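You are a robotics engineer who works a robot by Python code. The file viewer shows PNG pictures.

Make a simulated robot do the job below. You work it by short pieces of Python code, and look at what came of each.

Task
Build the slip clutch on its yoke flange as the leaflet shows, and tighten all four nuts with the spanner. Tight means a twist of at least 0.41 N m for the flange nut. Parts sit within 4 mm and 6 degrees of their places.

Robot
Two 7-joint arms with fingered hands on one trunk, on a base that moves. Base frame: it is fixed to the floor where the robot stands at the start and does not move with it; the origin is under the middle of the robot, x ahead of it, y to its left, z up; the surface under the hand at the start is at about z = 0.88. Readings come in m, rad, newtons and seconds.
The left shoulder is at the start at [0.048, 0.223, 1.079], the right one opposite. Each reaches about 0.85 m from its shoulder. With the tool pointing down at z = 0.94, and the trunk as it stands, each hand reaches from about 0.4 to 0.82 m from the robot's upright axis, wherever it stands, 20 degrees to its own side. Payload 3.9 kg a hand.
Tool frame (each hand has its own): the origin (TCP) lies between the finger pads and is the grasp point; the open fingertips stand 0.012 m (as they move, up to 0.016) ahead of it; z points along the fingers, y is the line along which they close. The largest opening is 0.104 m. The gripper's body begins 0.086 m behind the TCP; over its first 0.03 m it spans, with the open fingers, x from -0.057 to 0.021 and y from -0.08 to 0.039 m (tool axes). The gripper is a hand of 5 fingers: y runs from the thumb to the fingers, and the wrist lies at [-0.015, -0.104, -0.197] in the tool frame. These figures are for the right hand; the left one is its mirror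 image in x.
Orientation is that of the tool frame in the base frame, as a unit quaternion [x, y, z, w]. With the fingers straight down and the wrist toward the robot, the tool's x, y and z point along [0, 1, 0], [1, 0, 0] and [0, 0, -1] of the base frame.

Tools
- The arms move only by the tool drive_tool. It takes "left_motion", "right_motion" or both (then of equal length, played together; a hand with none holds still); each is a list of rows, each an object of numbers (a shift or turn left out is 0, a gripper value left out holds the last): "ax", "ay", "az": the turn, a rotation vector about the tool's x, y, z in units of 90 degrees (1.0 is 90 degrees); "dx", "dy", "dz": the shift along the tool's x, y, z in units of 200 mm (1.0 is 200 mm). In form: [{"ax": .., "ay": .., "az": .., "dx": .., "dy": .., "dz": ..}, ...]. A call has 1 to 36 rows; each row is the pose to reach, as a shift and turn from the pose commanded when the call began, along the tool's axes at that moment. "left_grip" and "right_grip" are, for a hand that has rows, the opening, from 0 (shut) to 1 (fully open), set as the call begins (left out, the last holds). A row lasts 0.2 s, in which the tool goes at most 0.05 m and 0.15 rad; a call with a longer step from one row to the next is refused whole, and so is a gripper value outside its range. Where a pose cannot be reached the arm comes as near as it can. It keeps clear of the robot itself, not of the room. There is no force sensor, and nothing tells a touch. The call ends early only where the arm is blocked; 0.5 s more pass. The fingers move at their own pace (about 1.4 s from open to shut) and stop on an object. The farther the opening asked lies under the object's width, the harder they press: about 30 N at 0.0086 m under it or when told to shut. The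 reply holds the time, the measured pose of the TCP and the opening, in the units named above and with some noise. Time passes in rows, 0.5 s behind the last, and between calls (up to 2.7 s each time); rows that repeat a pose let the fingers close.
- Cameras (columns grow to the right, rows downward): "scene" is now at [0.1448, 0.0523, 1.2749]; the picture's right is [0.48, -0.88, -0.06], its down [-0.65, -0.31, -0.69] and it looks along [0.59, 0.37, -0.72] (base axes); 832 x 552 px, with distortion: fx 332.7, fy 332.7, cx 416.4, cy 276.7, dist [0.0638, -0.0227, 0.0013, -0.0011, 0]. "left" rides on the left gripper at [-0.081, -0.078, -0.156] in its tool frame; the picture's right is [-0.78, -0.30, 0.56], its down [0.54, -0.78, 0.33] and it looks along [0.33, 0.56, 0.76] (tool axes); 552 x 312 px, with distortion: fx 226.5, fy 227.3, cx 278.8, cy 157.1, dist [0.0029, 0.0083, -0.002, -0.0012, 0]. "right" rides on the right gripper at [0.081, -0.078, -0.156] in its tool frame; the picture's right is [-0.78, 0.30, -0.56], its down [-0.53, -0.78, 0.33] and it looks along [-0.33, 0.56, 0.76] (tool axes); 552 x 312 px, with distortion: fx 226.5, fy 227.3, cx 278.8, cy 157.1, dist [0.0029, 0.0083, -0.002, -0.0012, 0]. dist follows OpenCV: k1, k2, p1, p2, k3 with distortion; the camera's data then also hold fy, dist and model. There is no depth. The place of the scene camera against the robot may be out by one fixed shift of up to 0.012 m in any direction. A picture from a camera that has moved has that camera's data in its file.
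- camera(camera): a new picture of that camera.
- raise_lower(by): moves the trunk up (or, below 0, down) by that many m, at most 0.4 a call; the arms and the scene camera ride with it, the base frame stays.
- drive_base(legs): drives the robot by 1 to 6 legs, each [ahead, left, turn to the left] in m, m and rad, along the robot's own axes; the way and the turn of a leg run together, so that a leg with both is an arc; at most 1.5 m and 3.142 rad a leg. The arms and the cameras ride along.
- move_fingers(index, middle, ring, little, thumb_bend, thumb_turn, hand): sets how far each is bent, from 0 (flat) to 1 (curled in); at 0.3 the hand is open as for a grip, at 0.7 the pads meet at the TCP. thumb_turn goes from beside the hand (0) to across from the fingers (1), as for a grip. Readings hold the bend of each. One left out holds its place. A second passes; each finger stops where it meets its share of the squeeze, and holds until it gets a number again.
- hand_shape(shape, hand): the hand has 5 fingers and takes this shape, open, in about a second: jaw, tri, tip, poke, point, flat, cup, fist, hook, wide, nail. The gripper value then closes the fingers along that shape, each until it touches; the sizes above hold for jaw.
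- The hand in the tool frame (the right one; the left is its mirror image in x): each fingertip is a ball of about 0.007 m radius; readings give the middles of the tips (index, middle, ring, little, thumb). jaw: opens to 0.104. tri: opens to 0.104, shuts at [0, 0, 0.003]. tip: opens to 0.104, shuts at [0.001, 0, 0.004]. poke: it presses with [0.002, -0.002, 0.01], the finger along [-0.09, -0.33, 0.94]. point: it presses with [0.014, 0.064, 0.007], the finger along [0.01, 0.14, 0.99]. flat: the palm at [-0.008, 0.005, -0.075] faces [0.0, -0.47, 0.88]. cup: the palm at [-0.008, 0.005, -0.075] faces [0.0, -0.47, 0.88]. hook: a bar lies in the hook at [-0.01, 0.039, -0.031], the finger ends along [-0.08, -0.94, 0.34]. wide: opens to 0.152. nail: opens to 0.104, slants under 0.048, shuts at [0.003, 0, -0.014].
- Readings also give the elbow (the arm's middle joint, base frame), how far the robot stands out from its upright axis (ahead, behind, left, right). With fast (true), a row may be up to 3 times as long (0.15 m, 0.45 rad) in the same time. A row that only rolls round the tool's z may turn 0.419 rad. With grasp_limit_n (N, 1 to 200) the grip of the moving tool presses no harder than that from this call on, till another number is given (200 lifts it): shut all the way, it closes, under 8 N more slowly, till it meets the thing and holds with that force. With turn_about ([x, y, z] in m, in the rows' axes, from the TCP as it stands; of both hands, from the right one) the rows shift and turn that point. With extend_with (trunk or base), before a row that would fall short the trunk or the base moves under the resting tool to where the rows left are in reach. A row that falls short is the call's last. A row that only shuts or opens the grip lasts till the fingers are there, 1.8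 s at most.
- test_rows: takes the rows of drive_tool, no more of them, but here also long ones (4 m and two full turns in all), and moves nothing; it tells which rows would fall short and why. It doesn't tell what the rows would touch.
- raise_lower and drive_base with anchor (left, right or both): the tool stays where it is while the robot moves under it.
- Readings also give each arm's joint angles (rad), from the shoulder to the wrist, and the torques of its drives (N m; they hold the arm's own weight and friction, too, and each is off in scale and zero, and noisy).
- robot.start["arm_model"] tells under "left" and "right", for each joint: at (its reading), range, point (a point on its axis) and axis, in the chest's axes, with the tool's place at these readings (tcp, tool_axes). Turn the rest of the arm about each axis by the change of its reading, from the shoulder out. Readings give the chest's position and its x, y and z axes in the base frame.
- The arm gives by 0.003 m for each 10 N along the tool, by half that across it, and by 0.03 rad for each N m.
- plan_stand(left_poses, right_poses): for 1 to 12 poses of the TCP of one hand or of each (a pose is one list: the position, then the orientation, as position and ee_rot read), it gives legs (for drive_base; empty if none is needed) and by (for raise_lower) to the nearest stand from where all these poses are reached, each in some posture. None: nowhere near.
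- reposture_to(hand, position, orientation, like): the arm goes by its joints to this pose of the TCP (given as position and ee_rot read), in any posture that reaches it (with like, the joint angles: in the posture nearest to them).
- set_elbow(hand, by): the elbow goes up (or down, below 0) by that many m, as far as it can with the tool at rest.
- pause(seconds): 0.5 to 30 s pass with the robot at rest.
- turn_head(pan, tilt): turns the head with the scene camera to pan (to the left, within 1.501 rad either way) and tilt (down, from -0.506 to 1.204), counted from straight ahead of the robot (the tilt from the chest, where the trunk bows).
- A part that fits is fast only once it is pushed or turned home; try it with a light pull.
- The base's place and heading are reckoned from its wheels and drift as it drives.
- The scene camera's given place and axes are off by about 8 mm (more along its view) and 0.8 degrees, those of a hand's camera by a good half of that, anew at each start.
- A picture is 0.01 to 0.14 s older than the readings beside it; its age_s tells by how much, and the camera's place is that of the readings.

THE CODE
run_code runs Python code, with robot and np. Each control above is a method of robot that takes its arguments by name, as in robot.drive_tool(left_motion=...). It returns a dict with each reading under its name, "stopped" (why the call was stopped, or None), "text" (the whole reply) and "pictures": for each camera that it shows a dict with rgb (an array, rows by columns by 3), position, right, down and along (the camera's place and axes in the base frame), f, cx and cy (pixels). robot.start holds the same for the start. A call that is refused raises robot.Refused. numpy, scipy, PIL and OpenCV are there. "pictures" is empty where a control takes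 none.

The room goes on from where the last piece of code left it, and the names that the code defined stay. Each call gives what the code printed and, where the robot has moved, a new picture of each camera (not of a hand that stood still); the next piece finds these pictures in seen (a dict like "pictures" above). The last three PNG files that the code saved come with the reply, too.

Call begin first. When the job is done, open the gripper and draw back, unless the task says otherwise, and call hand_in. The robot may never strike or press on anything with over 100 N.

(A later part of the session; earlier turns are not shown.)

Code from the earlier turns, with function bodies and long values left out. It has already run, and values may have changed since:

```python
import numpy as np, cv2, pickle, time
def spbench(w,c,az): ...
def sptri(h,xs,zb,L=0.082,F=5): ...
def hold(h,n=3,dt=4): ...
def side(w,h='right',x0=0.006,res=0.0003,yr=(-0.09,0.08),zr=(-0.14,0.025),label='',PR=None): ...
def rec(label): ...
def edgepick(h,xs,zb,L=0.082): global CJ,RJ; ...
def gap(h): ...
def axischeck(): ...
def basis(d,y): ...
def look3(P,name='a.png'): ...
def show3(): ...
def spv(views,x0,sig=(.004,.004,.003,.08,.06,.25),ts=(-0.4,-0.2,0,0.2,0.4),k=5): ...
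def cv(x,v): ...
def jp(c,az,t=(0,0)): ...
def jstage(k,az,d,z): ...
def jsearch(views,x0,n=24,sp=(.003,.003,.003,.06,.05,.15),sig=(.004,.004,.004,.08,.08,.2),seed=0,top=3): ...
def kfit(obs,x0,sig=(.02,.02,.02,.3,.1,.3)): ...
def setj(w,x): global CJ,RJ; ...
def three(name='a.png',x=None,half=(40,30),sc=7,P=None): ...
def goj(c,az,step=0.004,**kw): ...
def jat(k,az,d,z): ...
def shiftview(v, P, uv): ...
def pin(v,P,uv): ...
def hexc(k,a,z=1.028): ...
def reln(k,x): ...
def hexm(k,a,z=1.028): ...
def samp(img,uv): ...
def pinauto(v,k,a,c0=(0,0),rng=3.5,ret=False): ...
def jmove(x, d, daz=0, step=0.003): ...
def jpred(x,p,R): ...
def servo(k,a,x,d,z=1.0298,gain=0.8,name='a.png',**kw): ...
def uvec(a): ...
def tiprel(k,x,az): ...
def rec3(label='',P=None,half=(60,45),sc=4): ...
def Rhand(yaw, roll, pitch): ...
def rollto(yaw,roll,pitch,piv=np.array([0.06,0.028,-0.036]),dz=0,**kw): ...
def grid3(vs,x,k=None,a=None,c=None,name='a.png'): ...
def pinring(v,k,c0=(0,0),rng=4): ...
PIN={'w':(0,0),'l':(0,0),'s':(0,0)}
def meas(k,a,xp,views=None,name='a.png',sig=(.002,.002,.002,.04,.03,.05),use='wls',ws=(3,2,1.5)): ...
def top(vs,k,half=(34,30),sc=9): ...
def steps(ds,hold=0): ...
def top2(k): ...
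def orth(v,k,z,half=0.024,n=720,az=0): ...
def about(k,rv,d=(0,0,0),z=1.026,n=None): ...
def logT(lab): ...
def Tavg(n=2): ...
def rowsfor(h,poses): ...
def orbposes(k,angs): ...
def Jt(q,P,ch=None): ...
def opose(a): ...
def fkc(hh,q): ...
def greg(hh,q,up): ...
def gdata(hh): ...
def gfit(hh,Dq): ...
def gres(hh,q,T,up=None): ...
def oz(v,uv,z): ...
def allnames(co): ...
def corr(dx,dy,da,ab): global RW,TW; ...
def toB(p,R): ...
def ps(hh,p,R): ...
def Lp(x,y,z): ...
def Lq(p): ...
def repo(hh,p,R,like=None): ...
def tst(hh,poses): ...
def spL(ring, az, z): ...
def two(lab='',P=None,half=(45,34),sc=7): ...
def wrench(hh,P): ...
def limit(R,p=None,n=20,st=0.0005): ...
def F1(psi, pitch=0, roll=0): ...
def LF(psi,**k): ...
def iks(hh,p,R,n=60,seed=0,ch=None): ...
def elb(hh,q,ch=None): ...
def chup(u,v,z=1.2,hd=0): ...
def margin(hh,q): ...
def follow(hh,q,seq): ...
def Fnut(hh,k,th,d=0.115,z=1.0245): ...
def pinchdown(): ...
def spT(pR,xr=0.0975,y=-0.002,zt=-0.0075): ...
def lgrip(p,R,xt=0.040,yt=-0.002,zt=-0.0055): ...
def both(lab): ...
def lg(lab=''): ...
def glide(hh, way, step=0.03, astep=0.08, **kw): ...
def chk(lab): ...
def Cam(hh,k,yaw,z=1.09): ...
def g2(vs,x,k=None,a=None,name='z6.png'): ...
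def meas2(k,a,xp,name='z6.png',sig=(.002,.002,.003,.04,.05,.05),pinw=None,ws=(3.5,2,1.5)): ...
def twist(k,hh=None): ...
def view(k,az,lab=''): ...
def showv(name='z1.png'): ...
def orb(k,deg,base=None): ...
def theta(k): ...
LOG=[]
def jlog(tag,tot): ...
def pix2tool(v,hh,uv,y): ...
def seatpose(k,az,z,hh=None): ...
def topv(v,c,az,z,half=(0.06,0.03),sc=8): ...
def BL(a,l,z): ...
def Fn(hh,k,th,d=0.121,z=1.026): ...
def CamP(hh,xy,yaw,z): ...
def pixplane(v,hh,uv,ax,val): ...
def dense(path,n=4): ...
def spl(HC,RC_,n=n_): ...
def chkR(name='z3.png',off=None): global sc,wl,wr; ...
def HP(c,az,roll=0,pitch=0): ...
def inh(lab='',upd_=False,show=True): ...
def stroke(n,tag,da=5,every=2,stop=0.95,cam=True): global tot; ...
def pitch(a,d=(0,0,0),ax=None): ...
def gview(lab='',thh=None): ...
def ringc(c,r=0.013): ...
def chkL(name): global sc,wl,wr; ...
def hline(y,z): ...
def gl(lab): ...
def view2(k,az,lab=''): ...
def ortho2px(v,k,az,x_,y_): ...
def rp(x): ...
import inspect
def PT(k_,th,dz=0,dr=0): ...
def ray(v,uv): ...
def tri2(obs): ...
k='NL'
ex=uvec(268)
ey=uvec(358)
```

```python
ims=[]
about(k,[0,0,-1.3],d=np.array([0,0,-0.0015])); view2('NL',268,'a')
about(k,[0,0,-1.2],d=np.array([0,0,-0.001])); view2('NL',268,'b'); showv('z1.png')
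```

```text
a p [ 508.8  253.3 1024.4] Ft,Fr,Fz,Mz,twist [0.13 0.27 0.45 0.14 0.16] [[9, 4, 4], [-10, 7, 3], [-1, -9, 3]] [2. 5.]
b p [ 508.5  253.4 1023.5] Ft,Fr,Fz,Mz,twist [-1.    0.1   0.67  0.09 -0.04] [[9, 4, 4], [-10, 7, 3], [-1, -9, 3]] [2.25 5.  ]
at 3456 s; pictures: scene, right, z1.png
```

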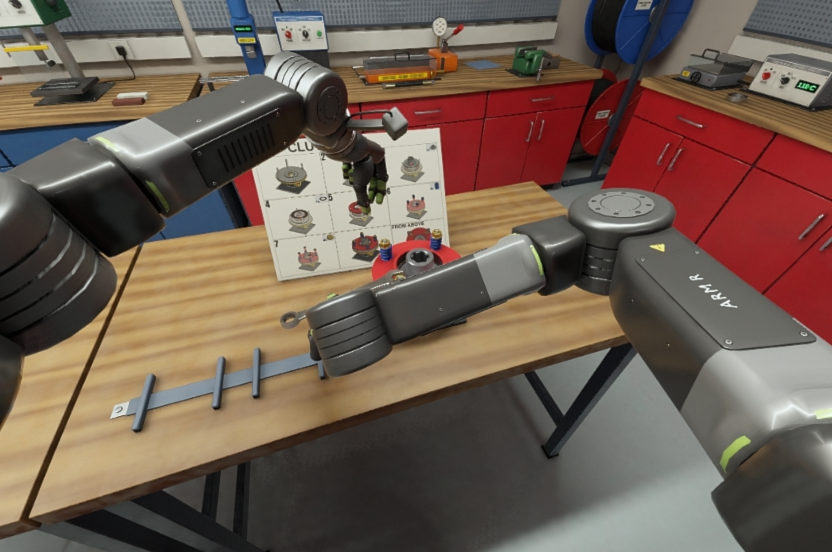

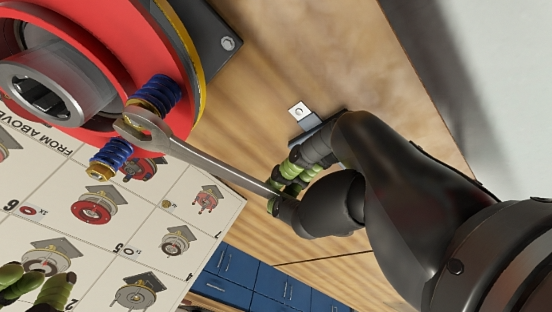

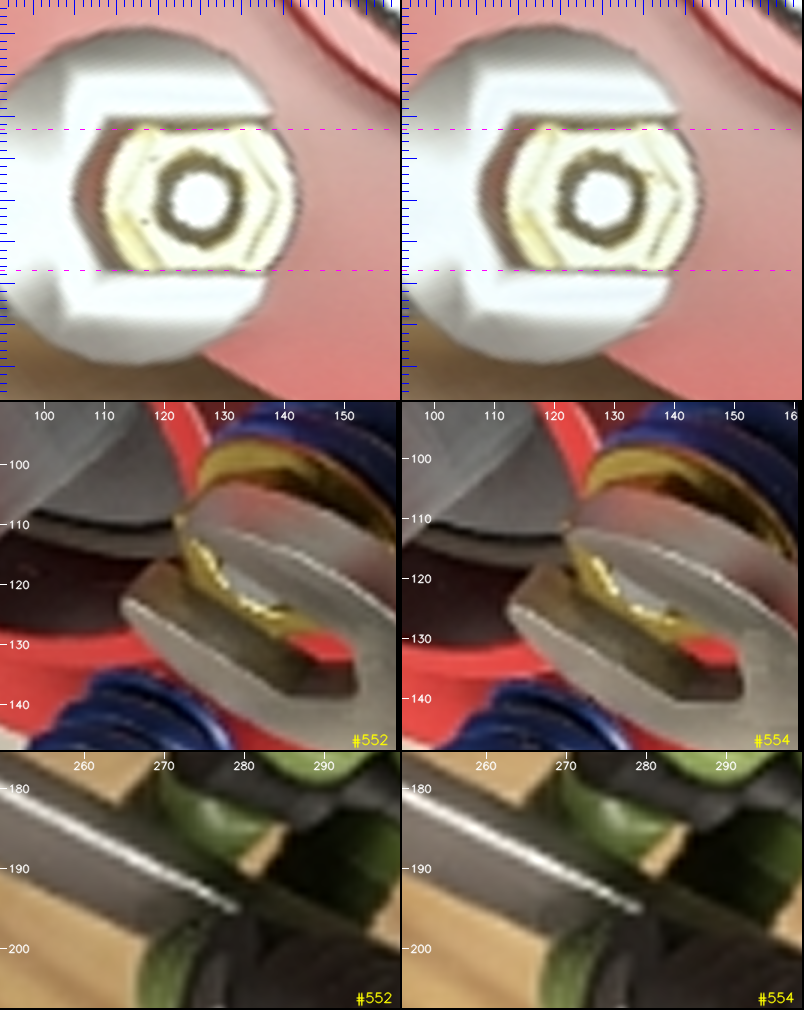

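```python
ims=[]
steps([np.array([0,0,0.008])]); view2('NL',268,'up')
about(k,-1.5*ex,z=1.035); view2('NL',268,'roll'); showv('z1.png')
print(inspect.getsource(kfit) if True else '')
```

```text
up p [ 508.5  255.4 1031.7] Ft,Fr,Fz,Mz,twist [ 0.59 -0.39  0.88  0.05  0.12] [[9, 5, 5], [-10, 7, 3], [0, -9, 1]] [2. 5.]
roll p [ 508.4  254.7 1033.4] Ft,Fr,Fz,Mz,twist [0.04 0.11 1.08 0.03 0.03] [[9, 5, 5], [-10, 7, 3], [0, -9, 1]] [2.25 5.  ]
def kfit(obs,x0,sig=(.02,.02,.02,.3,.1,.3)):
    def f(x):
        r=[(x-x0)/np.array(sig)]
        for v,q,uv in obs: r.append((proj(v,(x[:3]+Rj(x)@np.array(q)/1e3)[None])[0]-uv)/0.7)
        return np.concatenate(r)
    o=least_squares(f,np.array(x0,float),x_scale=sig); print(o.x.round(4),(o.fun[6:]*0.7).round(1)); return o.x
at 3458 s; pictures: scene, right, z1.png
```

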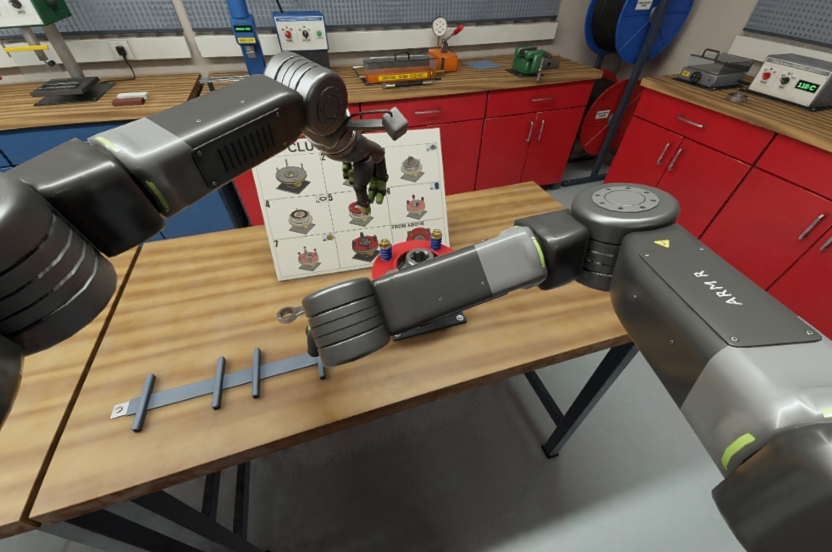

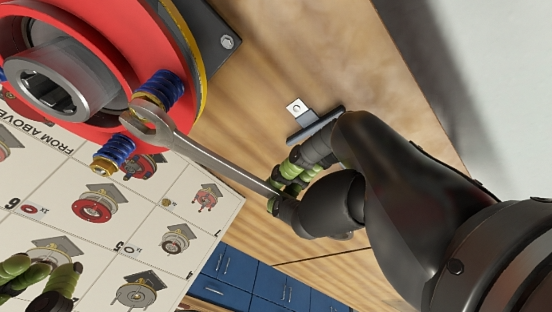

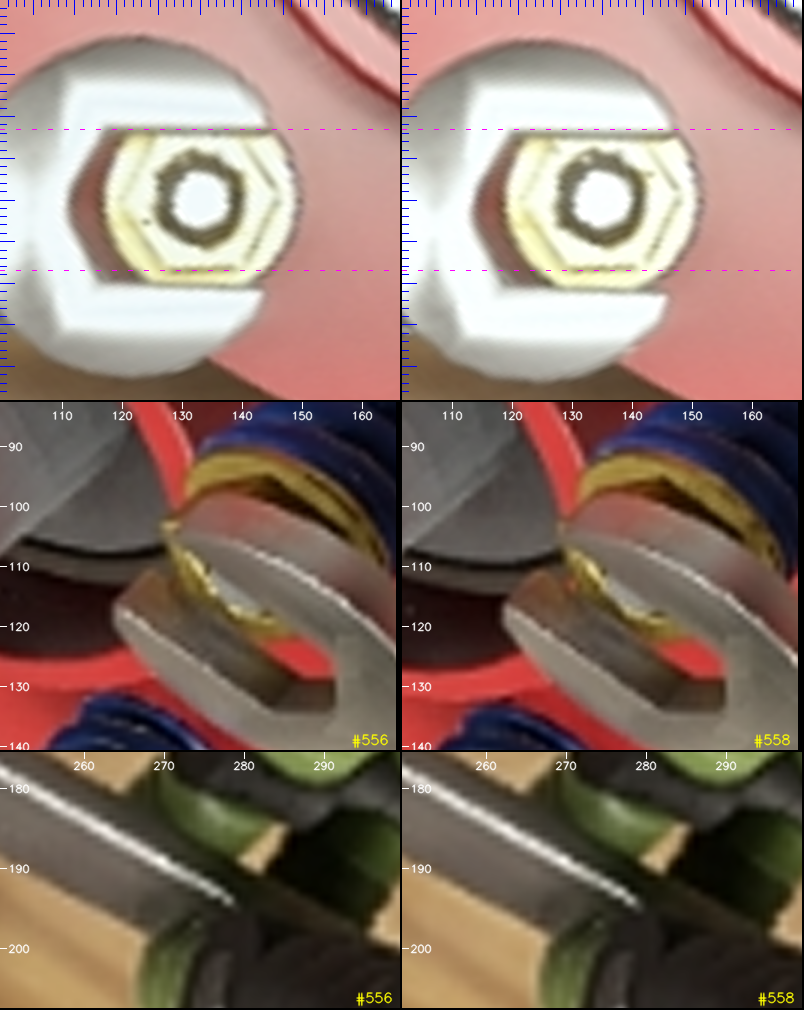

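```python
ims=[]
steps([0.0012*ey+0.001*ex]); view2('NL',268,'y'); showv('z1.png')
```

```text
y p [ 510.6  252.2 1033.6] Ft,Fr,Fz,Mz,twist [-0.79 -0.45  1.77 -0.03 -0.12] [[9, 5, 5], [-10, 7, 3], [0, -9, 1]] [2. 5.]
at 3459 s; pictures: scene, z1.png
```

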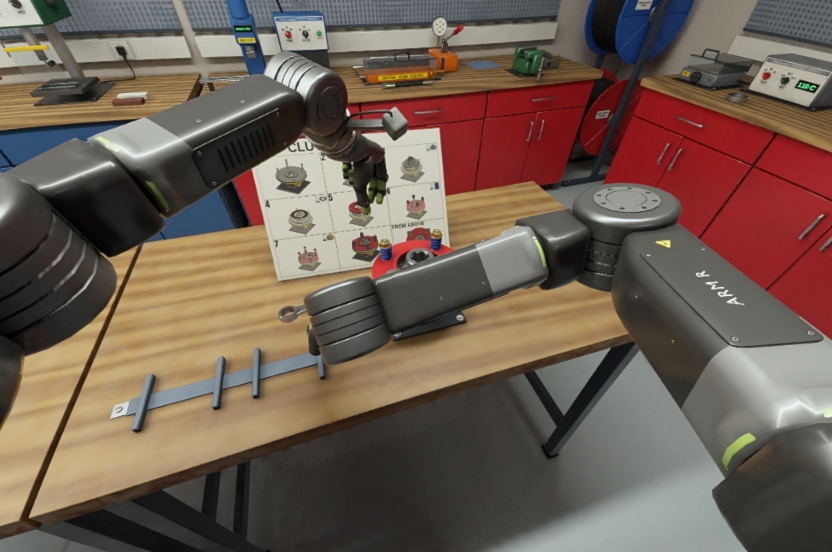

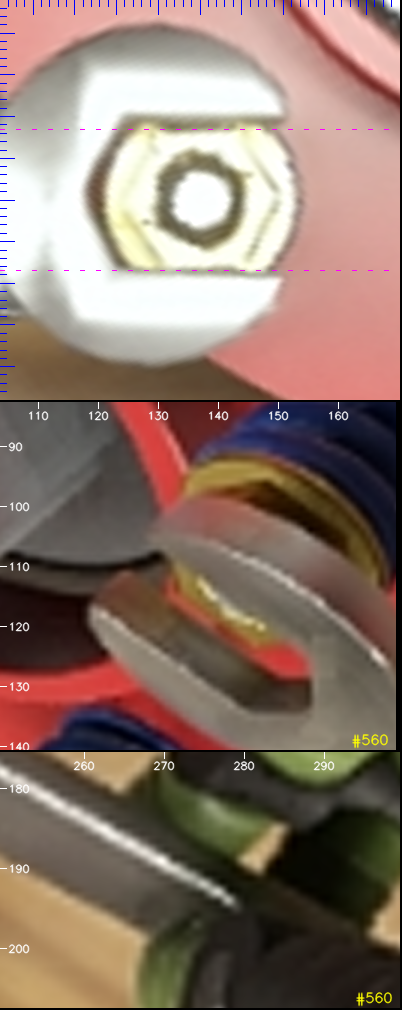

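```python
ims=[]
about(k,[0,0,0.8],d=-0.0005*ey+np.array([0,0,-0.001])); view2('NL',268,'y')
steps([np.array([0,0,-0.003])]); view2('NL',268,'dn'); showv('z1.png')
```

```text
y p [ 509.5  252.5 1033.7] Ft,Fr,Fz,Mz,twist [-0.93 -0.24  1.3  -0.03 -0.14] [[9, 5, 5], [-10, 7, 3], [0, -9, 1]] [2. 5.]
dn p [ 509.1  252.7 1029.5] Ft,Fr,Fz,Mz,twist [ 1.47  0.18 -0.19  0.01  0.19] [[9, 5, 5], [-10, 7, 3], [0, -9, 1]] [2. 5.]
at 3461 s; pictures: scene, right, z1.png
```

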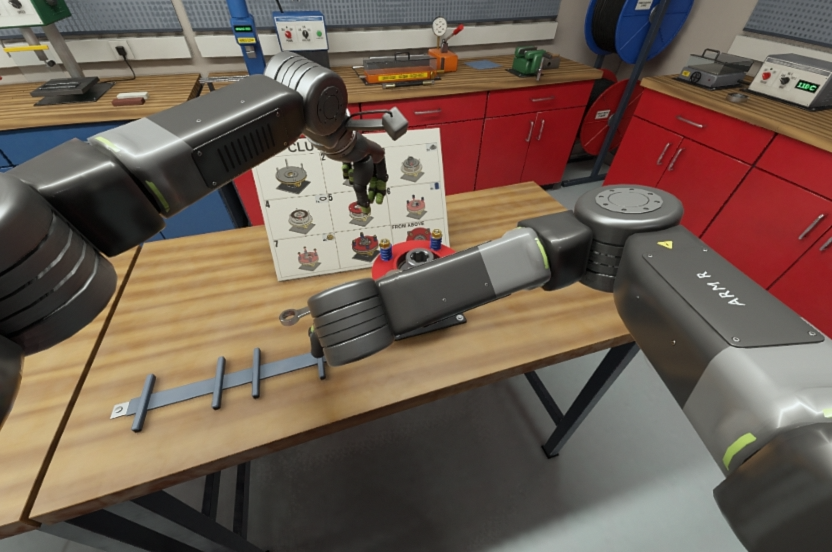

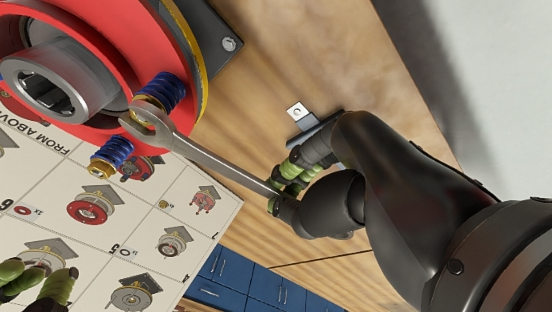

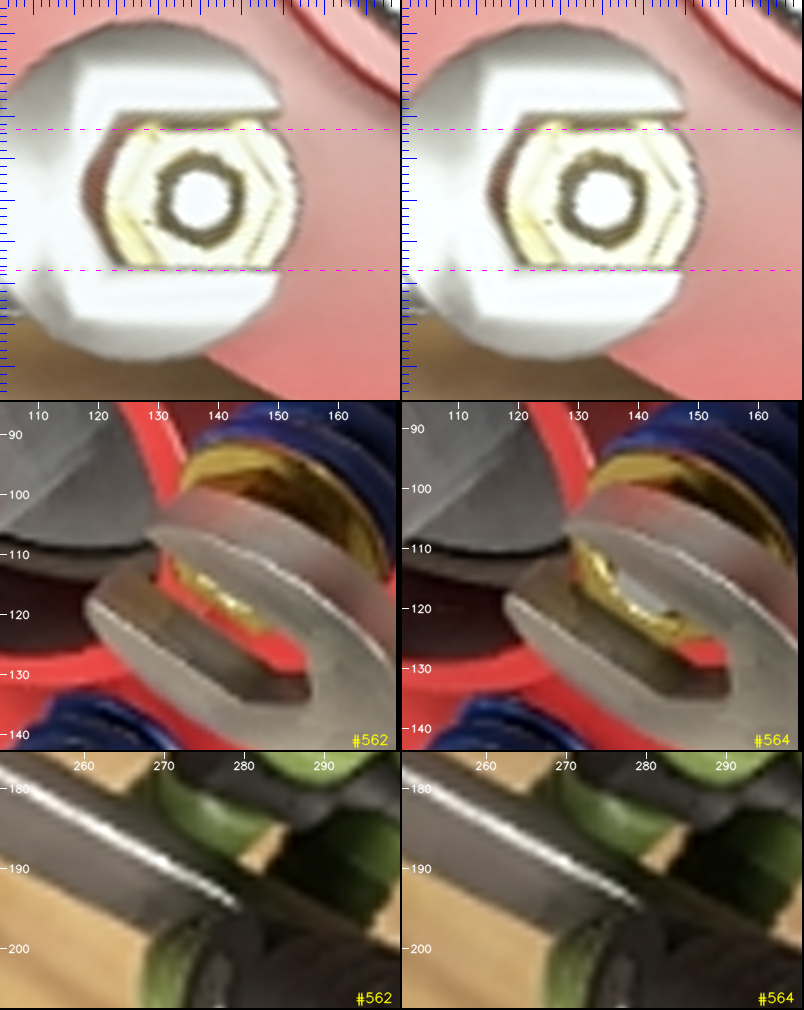

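```python
ims=[]
steps([-0.0013*ey]); view2('NL',268,'y')
steps([-0.0006*ey+np.array([0,0,-0.002])]); view2('NL',268,'dn'); showv('z1.png')
```

```text
y p [ 507.6  251.7 1030.1] Ft,Fr,Fz,Mz,twist [-0.32  0.09  1.25  0.08  0.05] [[8, 5, 3], [-10, 7, 3], [0, -9, 1]] [2. 5.]
dn p [ 506.2  252.4 1027.3] Ft,Fr,Fz,Mz,twist [-0.08  0.27  0.33  0.12  0.11] [[7, 5, 4], [-10, 7, 3], [0, -9, 1]] [2. 5.]
at 3462 s; pictures: scene, z1.png
```

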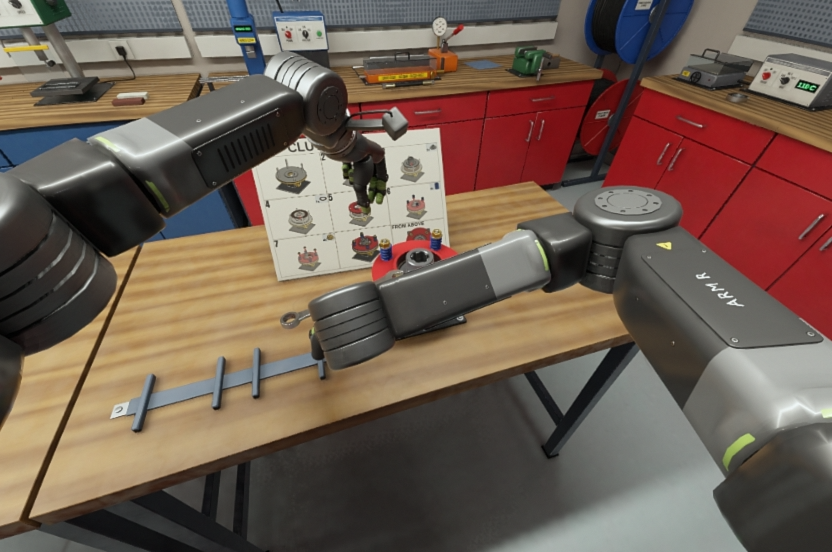

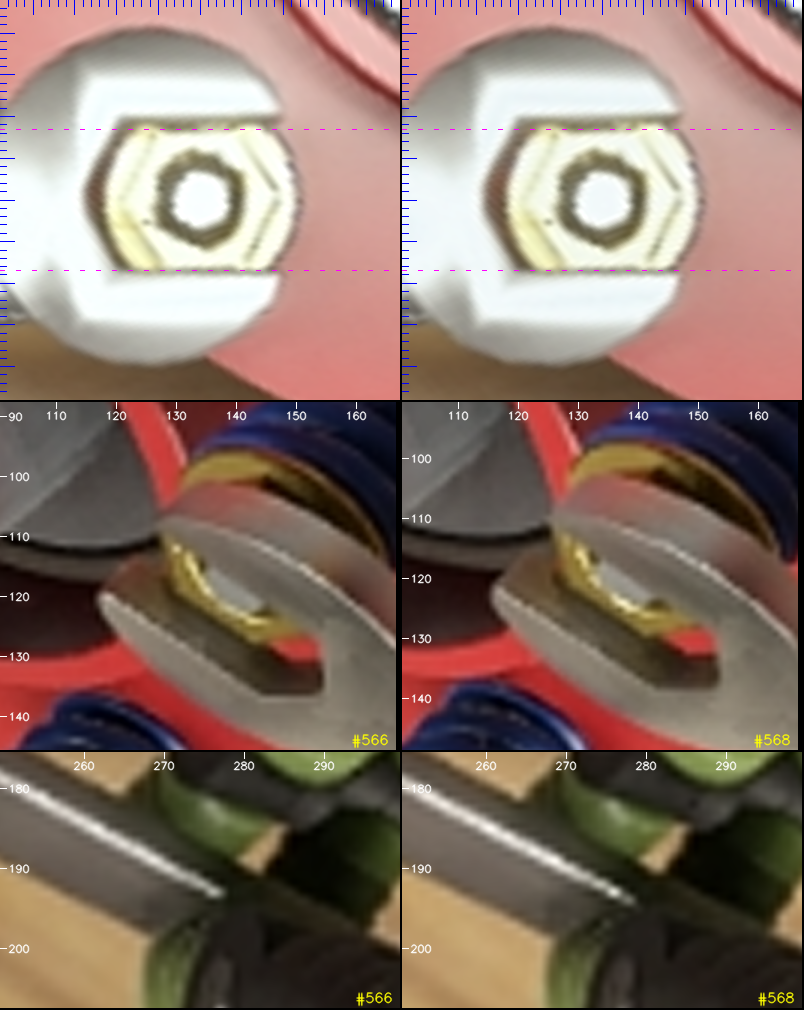

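```python
print(len(LOG),type(LOG[516]),LOG[516]['name'] if isinstance(LOG[516],dict) else '')
v=LOG[516]
C=[(148.5,86.5),(161.8,86.5),(171.8,95.3),(171.8,105.8),(159,105.8),(149.3,96.5)]
P=[]
for uv in C:
    o,d=ray(v,uv); P.append(o+(1.028-o[2])/d[2]*d)
P=np.array(P); c=P.mean(0); a=np.degrees(np.arctan2(P[:,1]-c[1],P[:,0]-c[0])); print(c,a.round(1),(a%60).round(1),(a%60).mean(),np.linalg.norm(P-c,axis=1).round(4))
ims=[[orth(pinring(LOG[i],'NL',PIN['l']),'NL',1.028,n=600,az=268)] for i in (517,519,len(LOG)-1)]; showv('z1.png')
```

```text
570 <class 'dict'> right
[0.5333 0.1353 1.028 ] [ -89.4 -158.3  152.1   90.    21.4  -31.6] [30.6 21.7 32.1 30.  21.4 28.4] 27.354949957800017 [0.0096 0.0098 0.0101 0.0098 0.0103 0.0097]
at 3462 s; pictures: z1.png
```

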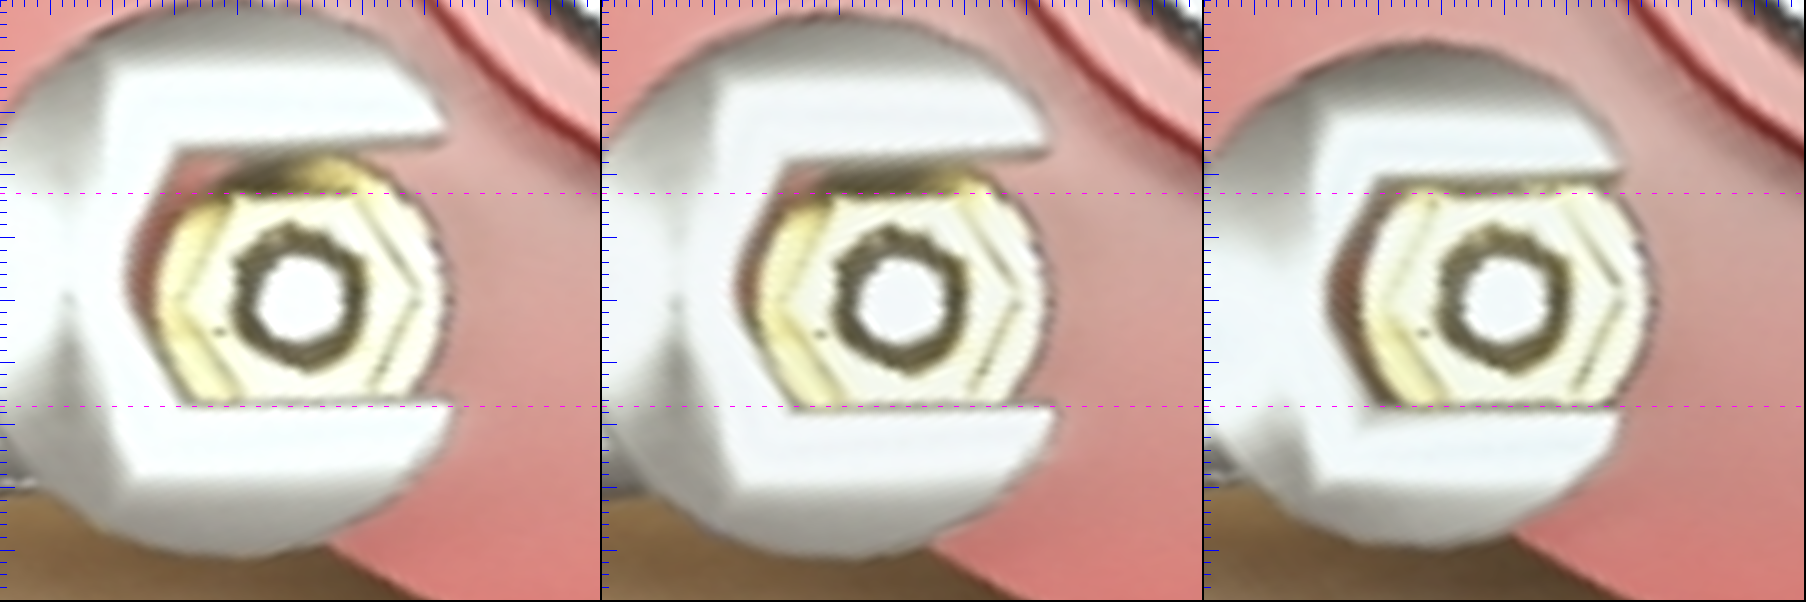

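```python
ims=[]
about(k,[0,0,1.2],d=-0.0006*ey); view2('NL',269.5,'a')
about(k,1.5*ex,d=-0.0003*ey+np.array([0,0,-0.001]),z=1.029); view2('NL',269.5,'b'); showv('z1.png')
```

```text
a p [ 502.9  251.5 1027. ] Ft,Fr,Fz,Mz,twist [-0.1   0.22  0.66  0.01 -0.  ] [[7, 5, 4], [-10, 7, 3], [0, -9, 1]] [2. 5.]
b p [ 503.2  251.4 1025.4] Ft,Fr,Fz,Mz,twist [-0.07  0.15  0.23  0.07  0.06] [[7, 5, 4], [-10, 7, 3], [0, -9, 1]] [2.   4.75]
at 3463 s; pictures: scene, right, z1.png
```

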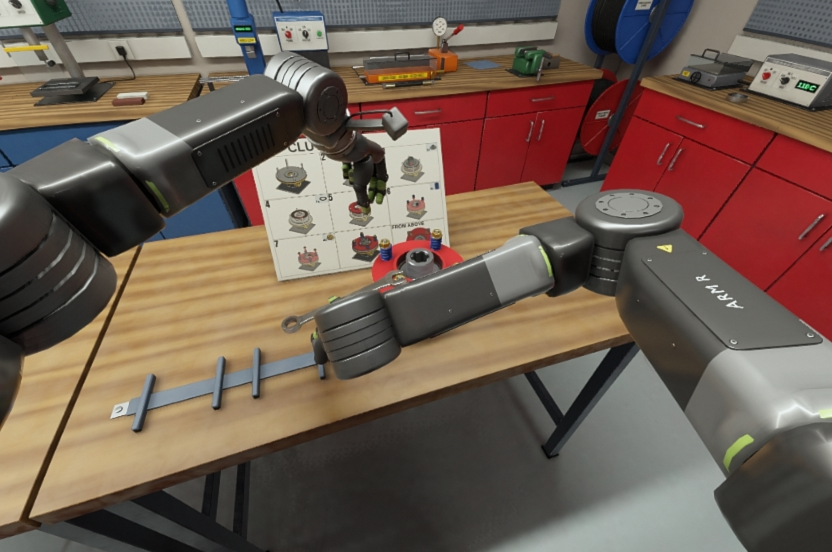

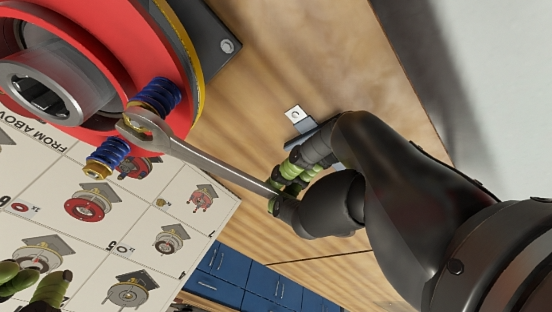

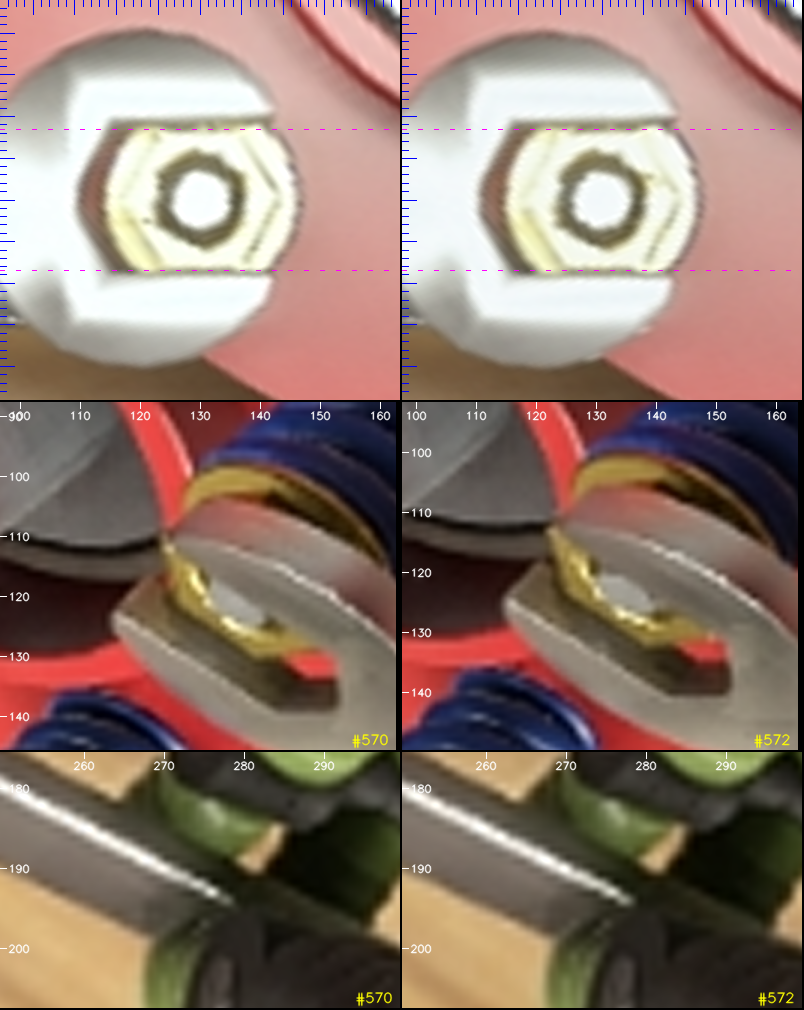

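```python
ims=[]
steps([0.001*ey+0.0015*ex]); view2('NL',269.5,'a')
about(k,[0,0,0.6],d=0.0005*ey+0.0015*ex+np.array([0,0,-0.002])); view2('NL',269.5,'b'); showv('z1.png')
```

```text
a p [ 503.1  250.9 1025. ] Ft,Fr,Fz,Mz,twist [-0.44 -1.43  1.17  0.04 -0.01] [[7, 5, 4], [-10, 7, 3], [0, -9, 1]] [2. 5.]
b p [ 503.7  248.9 1023.1] Ft,Fr,Fz,Mz,twist [-0.13 -1.68  0.66  0.04  0.02] [[8, 4, 5], [-10, 7, 3], [0, -9, 1]] [2.25 4.75]
at 3464 s; pictures: scene, z1.png
```

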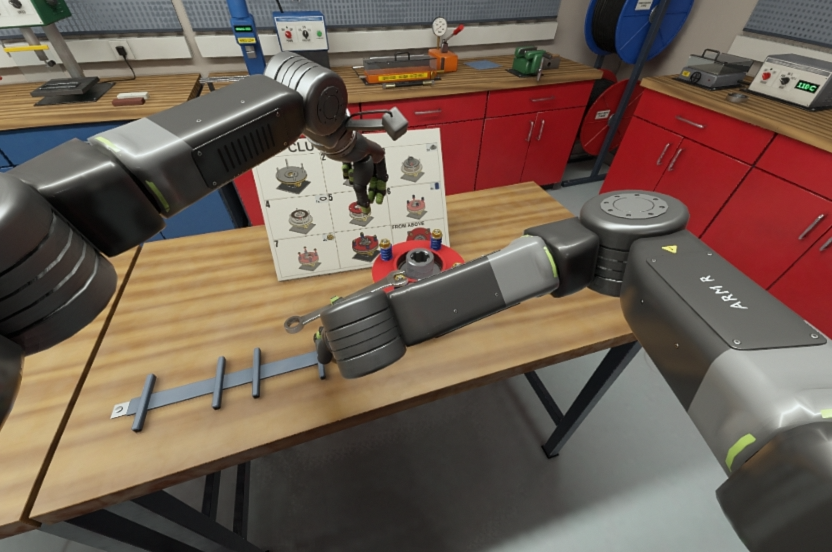

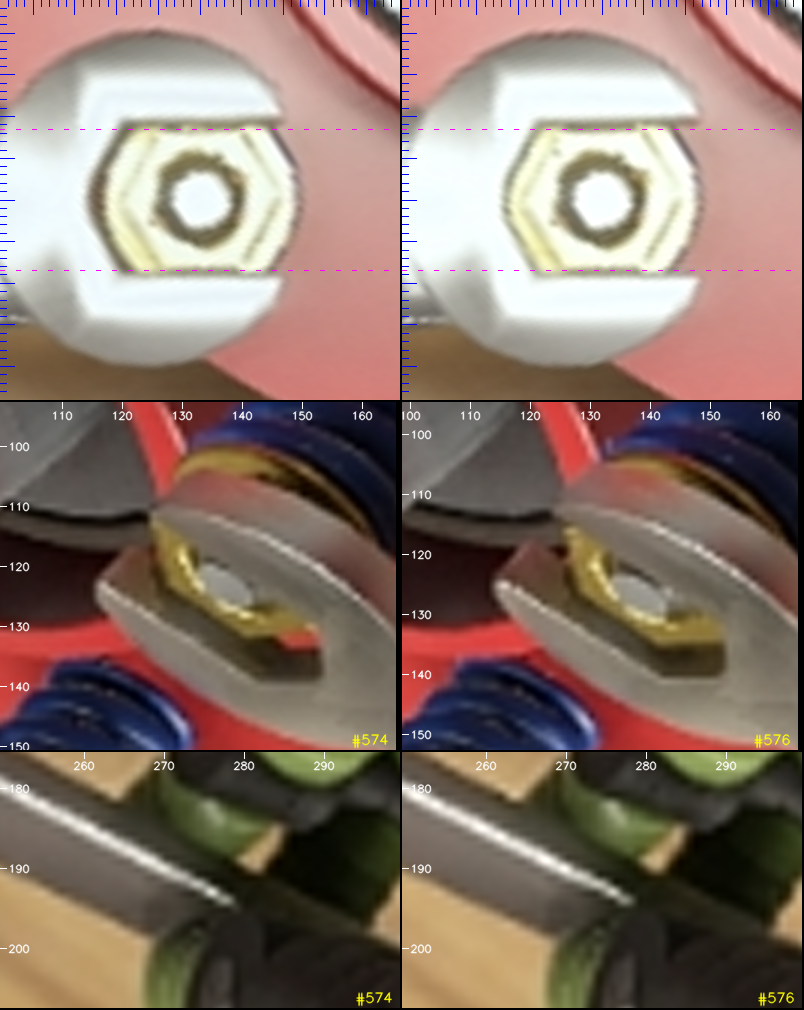

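```python
ims=[]
about(k,2.0*ey,d=-0.002*ex,z=1.027)   # tip the head down a little
view2('NL',269.5,'a')
steps([0.003*ex+np.array([0,0,-0.0015])]); view2('NL',269.5,'b'); showv('z1.png')
```

```text
a p [ 501.4  248.6 1027.4] Ft,Fr,Fz,Mz,twist [ 1.68  1.88 -0.26  0.05  0.25] [[8, 5, 5], [-10, 7, 3], [-2, -9, 3]] [2.   4.75]
b p [ 503.9  249.5 1026.1] Ft,Fr,Fz,Mz,twist [-0.68 -1.41  0.88  0.04 -0.04] [[9, 4, 4], [-10, 7, 3], [-2, -9, 3]] [2. 5.]
at 3466 s; pictures: scene, right, z1.png
```

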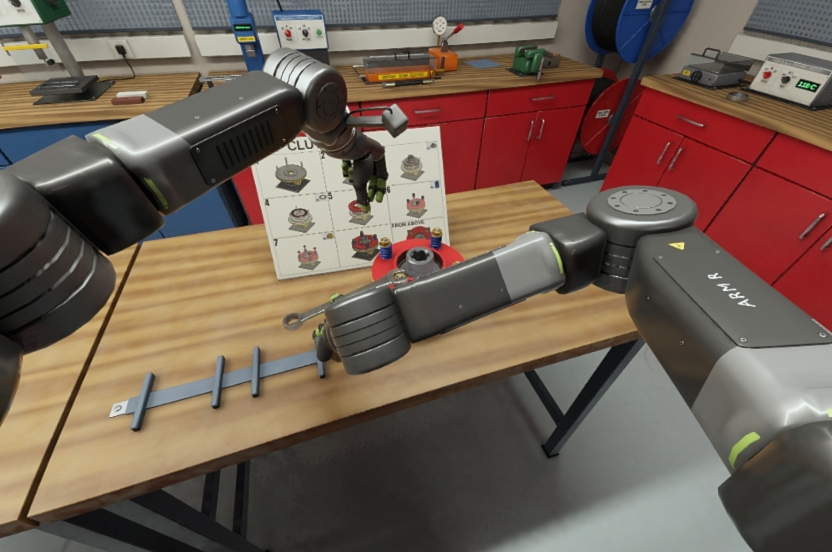

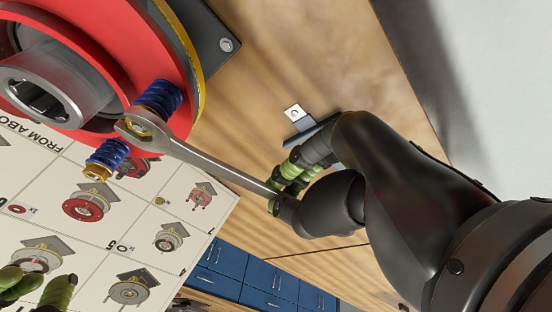

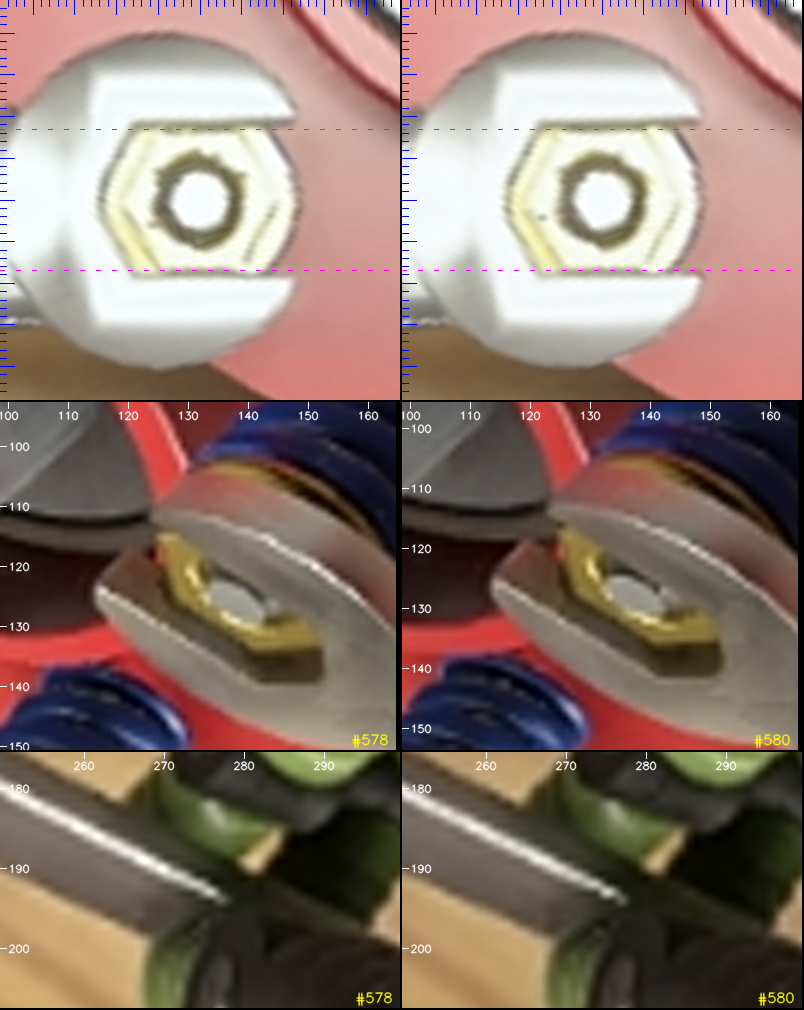

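```python
ims=[]
about(k,1.8*ex,z=1.027); view2('NL',269.5,'a')
about(k,[0,0,-0.9],d=(0,0,-0.001)); view2('NL',269.5,'b'); showv('z1.png')
```

```text
a p [ 503.9  247.3 1026.4] Ft,Fr,Fz,Mz,twist [-0.37 -1.29  0.9   0.09  0.04] [[9, 4, 4], [-10, 7, 3], [-2, -9, 3]] [2. 5.]
b p [ 504.6  249.1 1023.1] Ft,Fr,Fz,Mz,twist [ 0.81 -1.92  0.66  0.12  0.22] [[9, 4, 4], [-10, 7, 3], [-2, -9, 3]] [2. 5.]
at 3467 s; pictures: scene, z1.png
```

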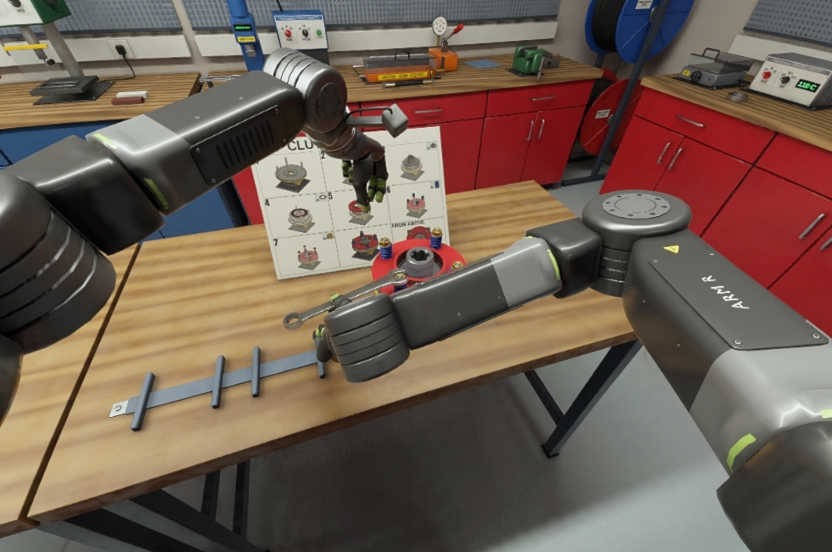

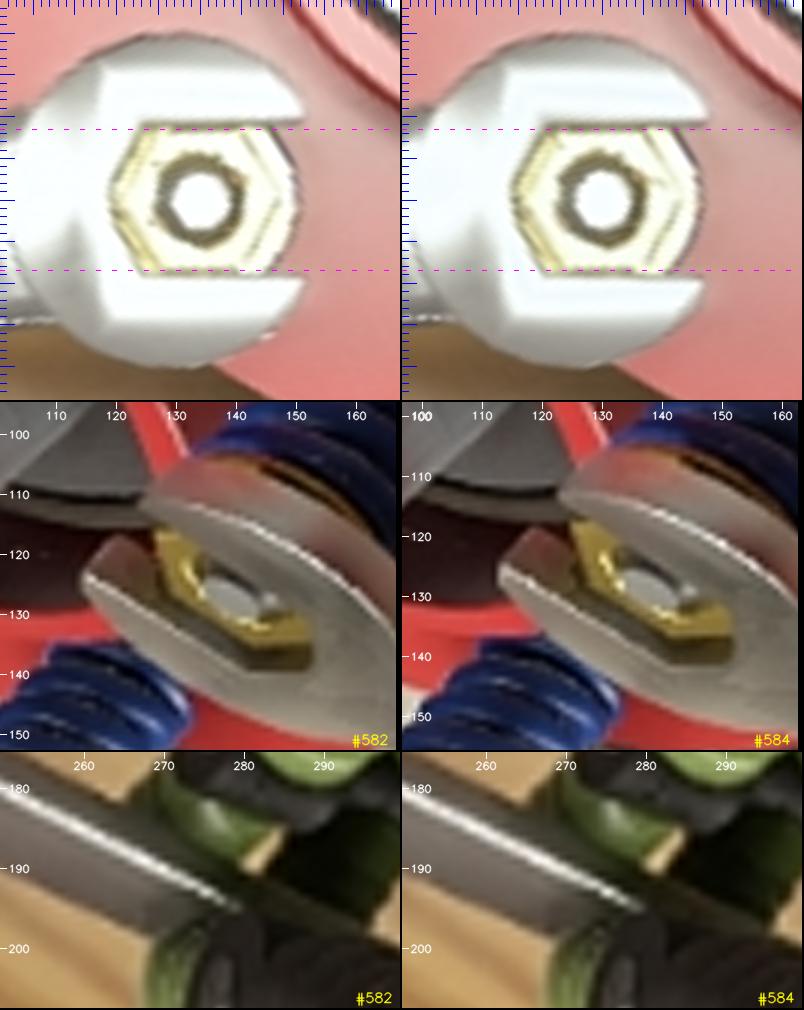

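```python
ims=[]
about(k,[0,0,0.4],d=-0.0015*ex); view2('NL',269.5,'a')
about(k,[0,0,0.3],d=-0.001*ex+np.array([0,0,-0.0015])); view2('NL',269.5,'b'); showv('z1.png')
```

```text
a p [ 505.4  248.9 1022. ] Ft,Fr,Fz,Mz,twist [ 1.44  2.68 -0.2   0.08  0.25] [[9, 4, 4], [-10, 7, 3], [-2, -9, 3]] [2.75 5.  ]
b p [ 504.5  249.1 1022.8] Ft,Fr,Fz,Mz,twist [ 1.97  3.56 -0.84  0.05  0.29] [[9, 4, 4], [-10, 7, 3], [-2, -9, 3]] [2.5  5.25]
at 3470 s; pictures: scene, z1.png
```

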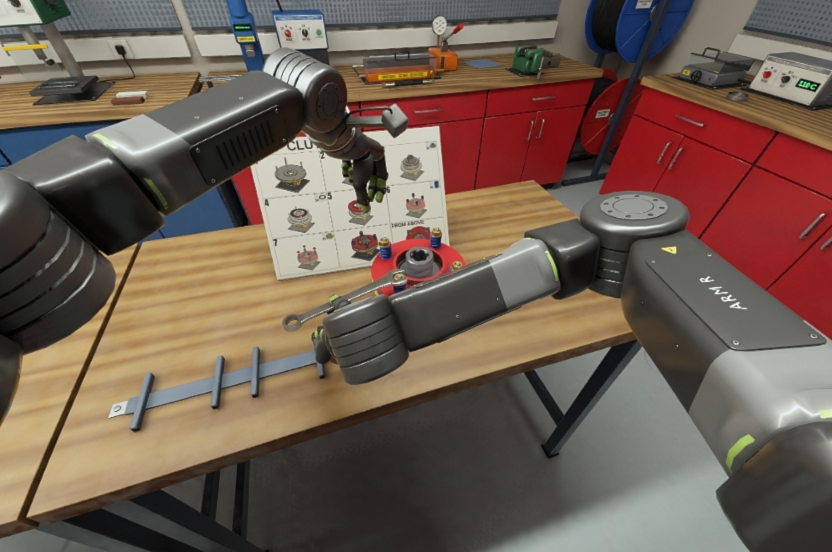

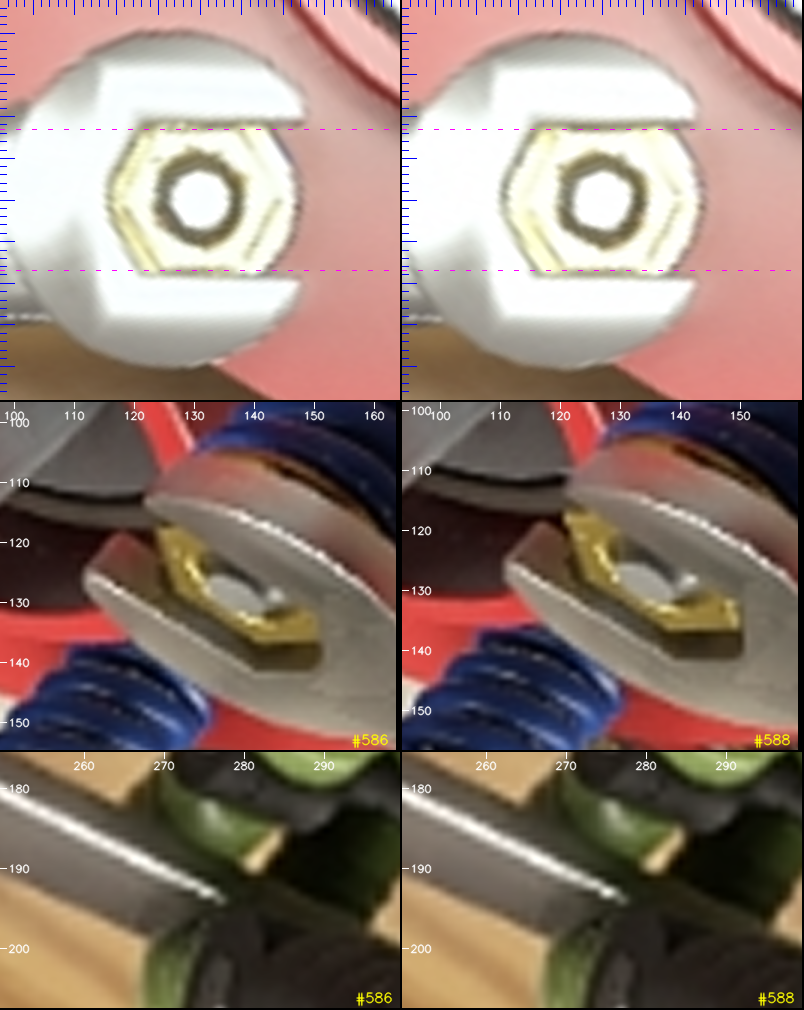

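```python
ims=[]
about(k,[0,0,0.9]); view2('NL',269.5,'a')
about(k,[0,0,0.3],d=0.002*ex); view2('NL',269.5,'b'); showv('z1.png')
```

```text
a p [ 502.5  250.3 1021.8] Ft,Fr,Fz,Mz,twist [ 0.22 -1.14  0.19  0.02  0.05] [[9, 4, 4], [-10, 7, 3], [-1, -10, 2]] [2.25 5.25]
b p [ 500.6  247.1 1021. ] Ft,Fr,Fz,Mz,twist [-0.88 -1.69  1.15  0.02 -0.09] [[9, 4, 4], [-10, 7, 3], [-1, -10, 2]] [2.25 5.  ]
at 3471 s; pictures: scene, right, z1.png
```

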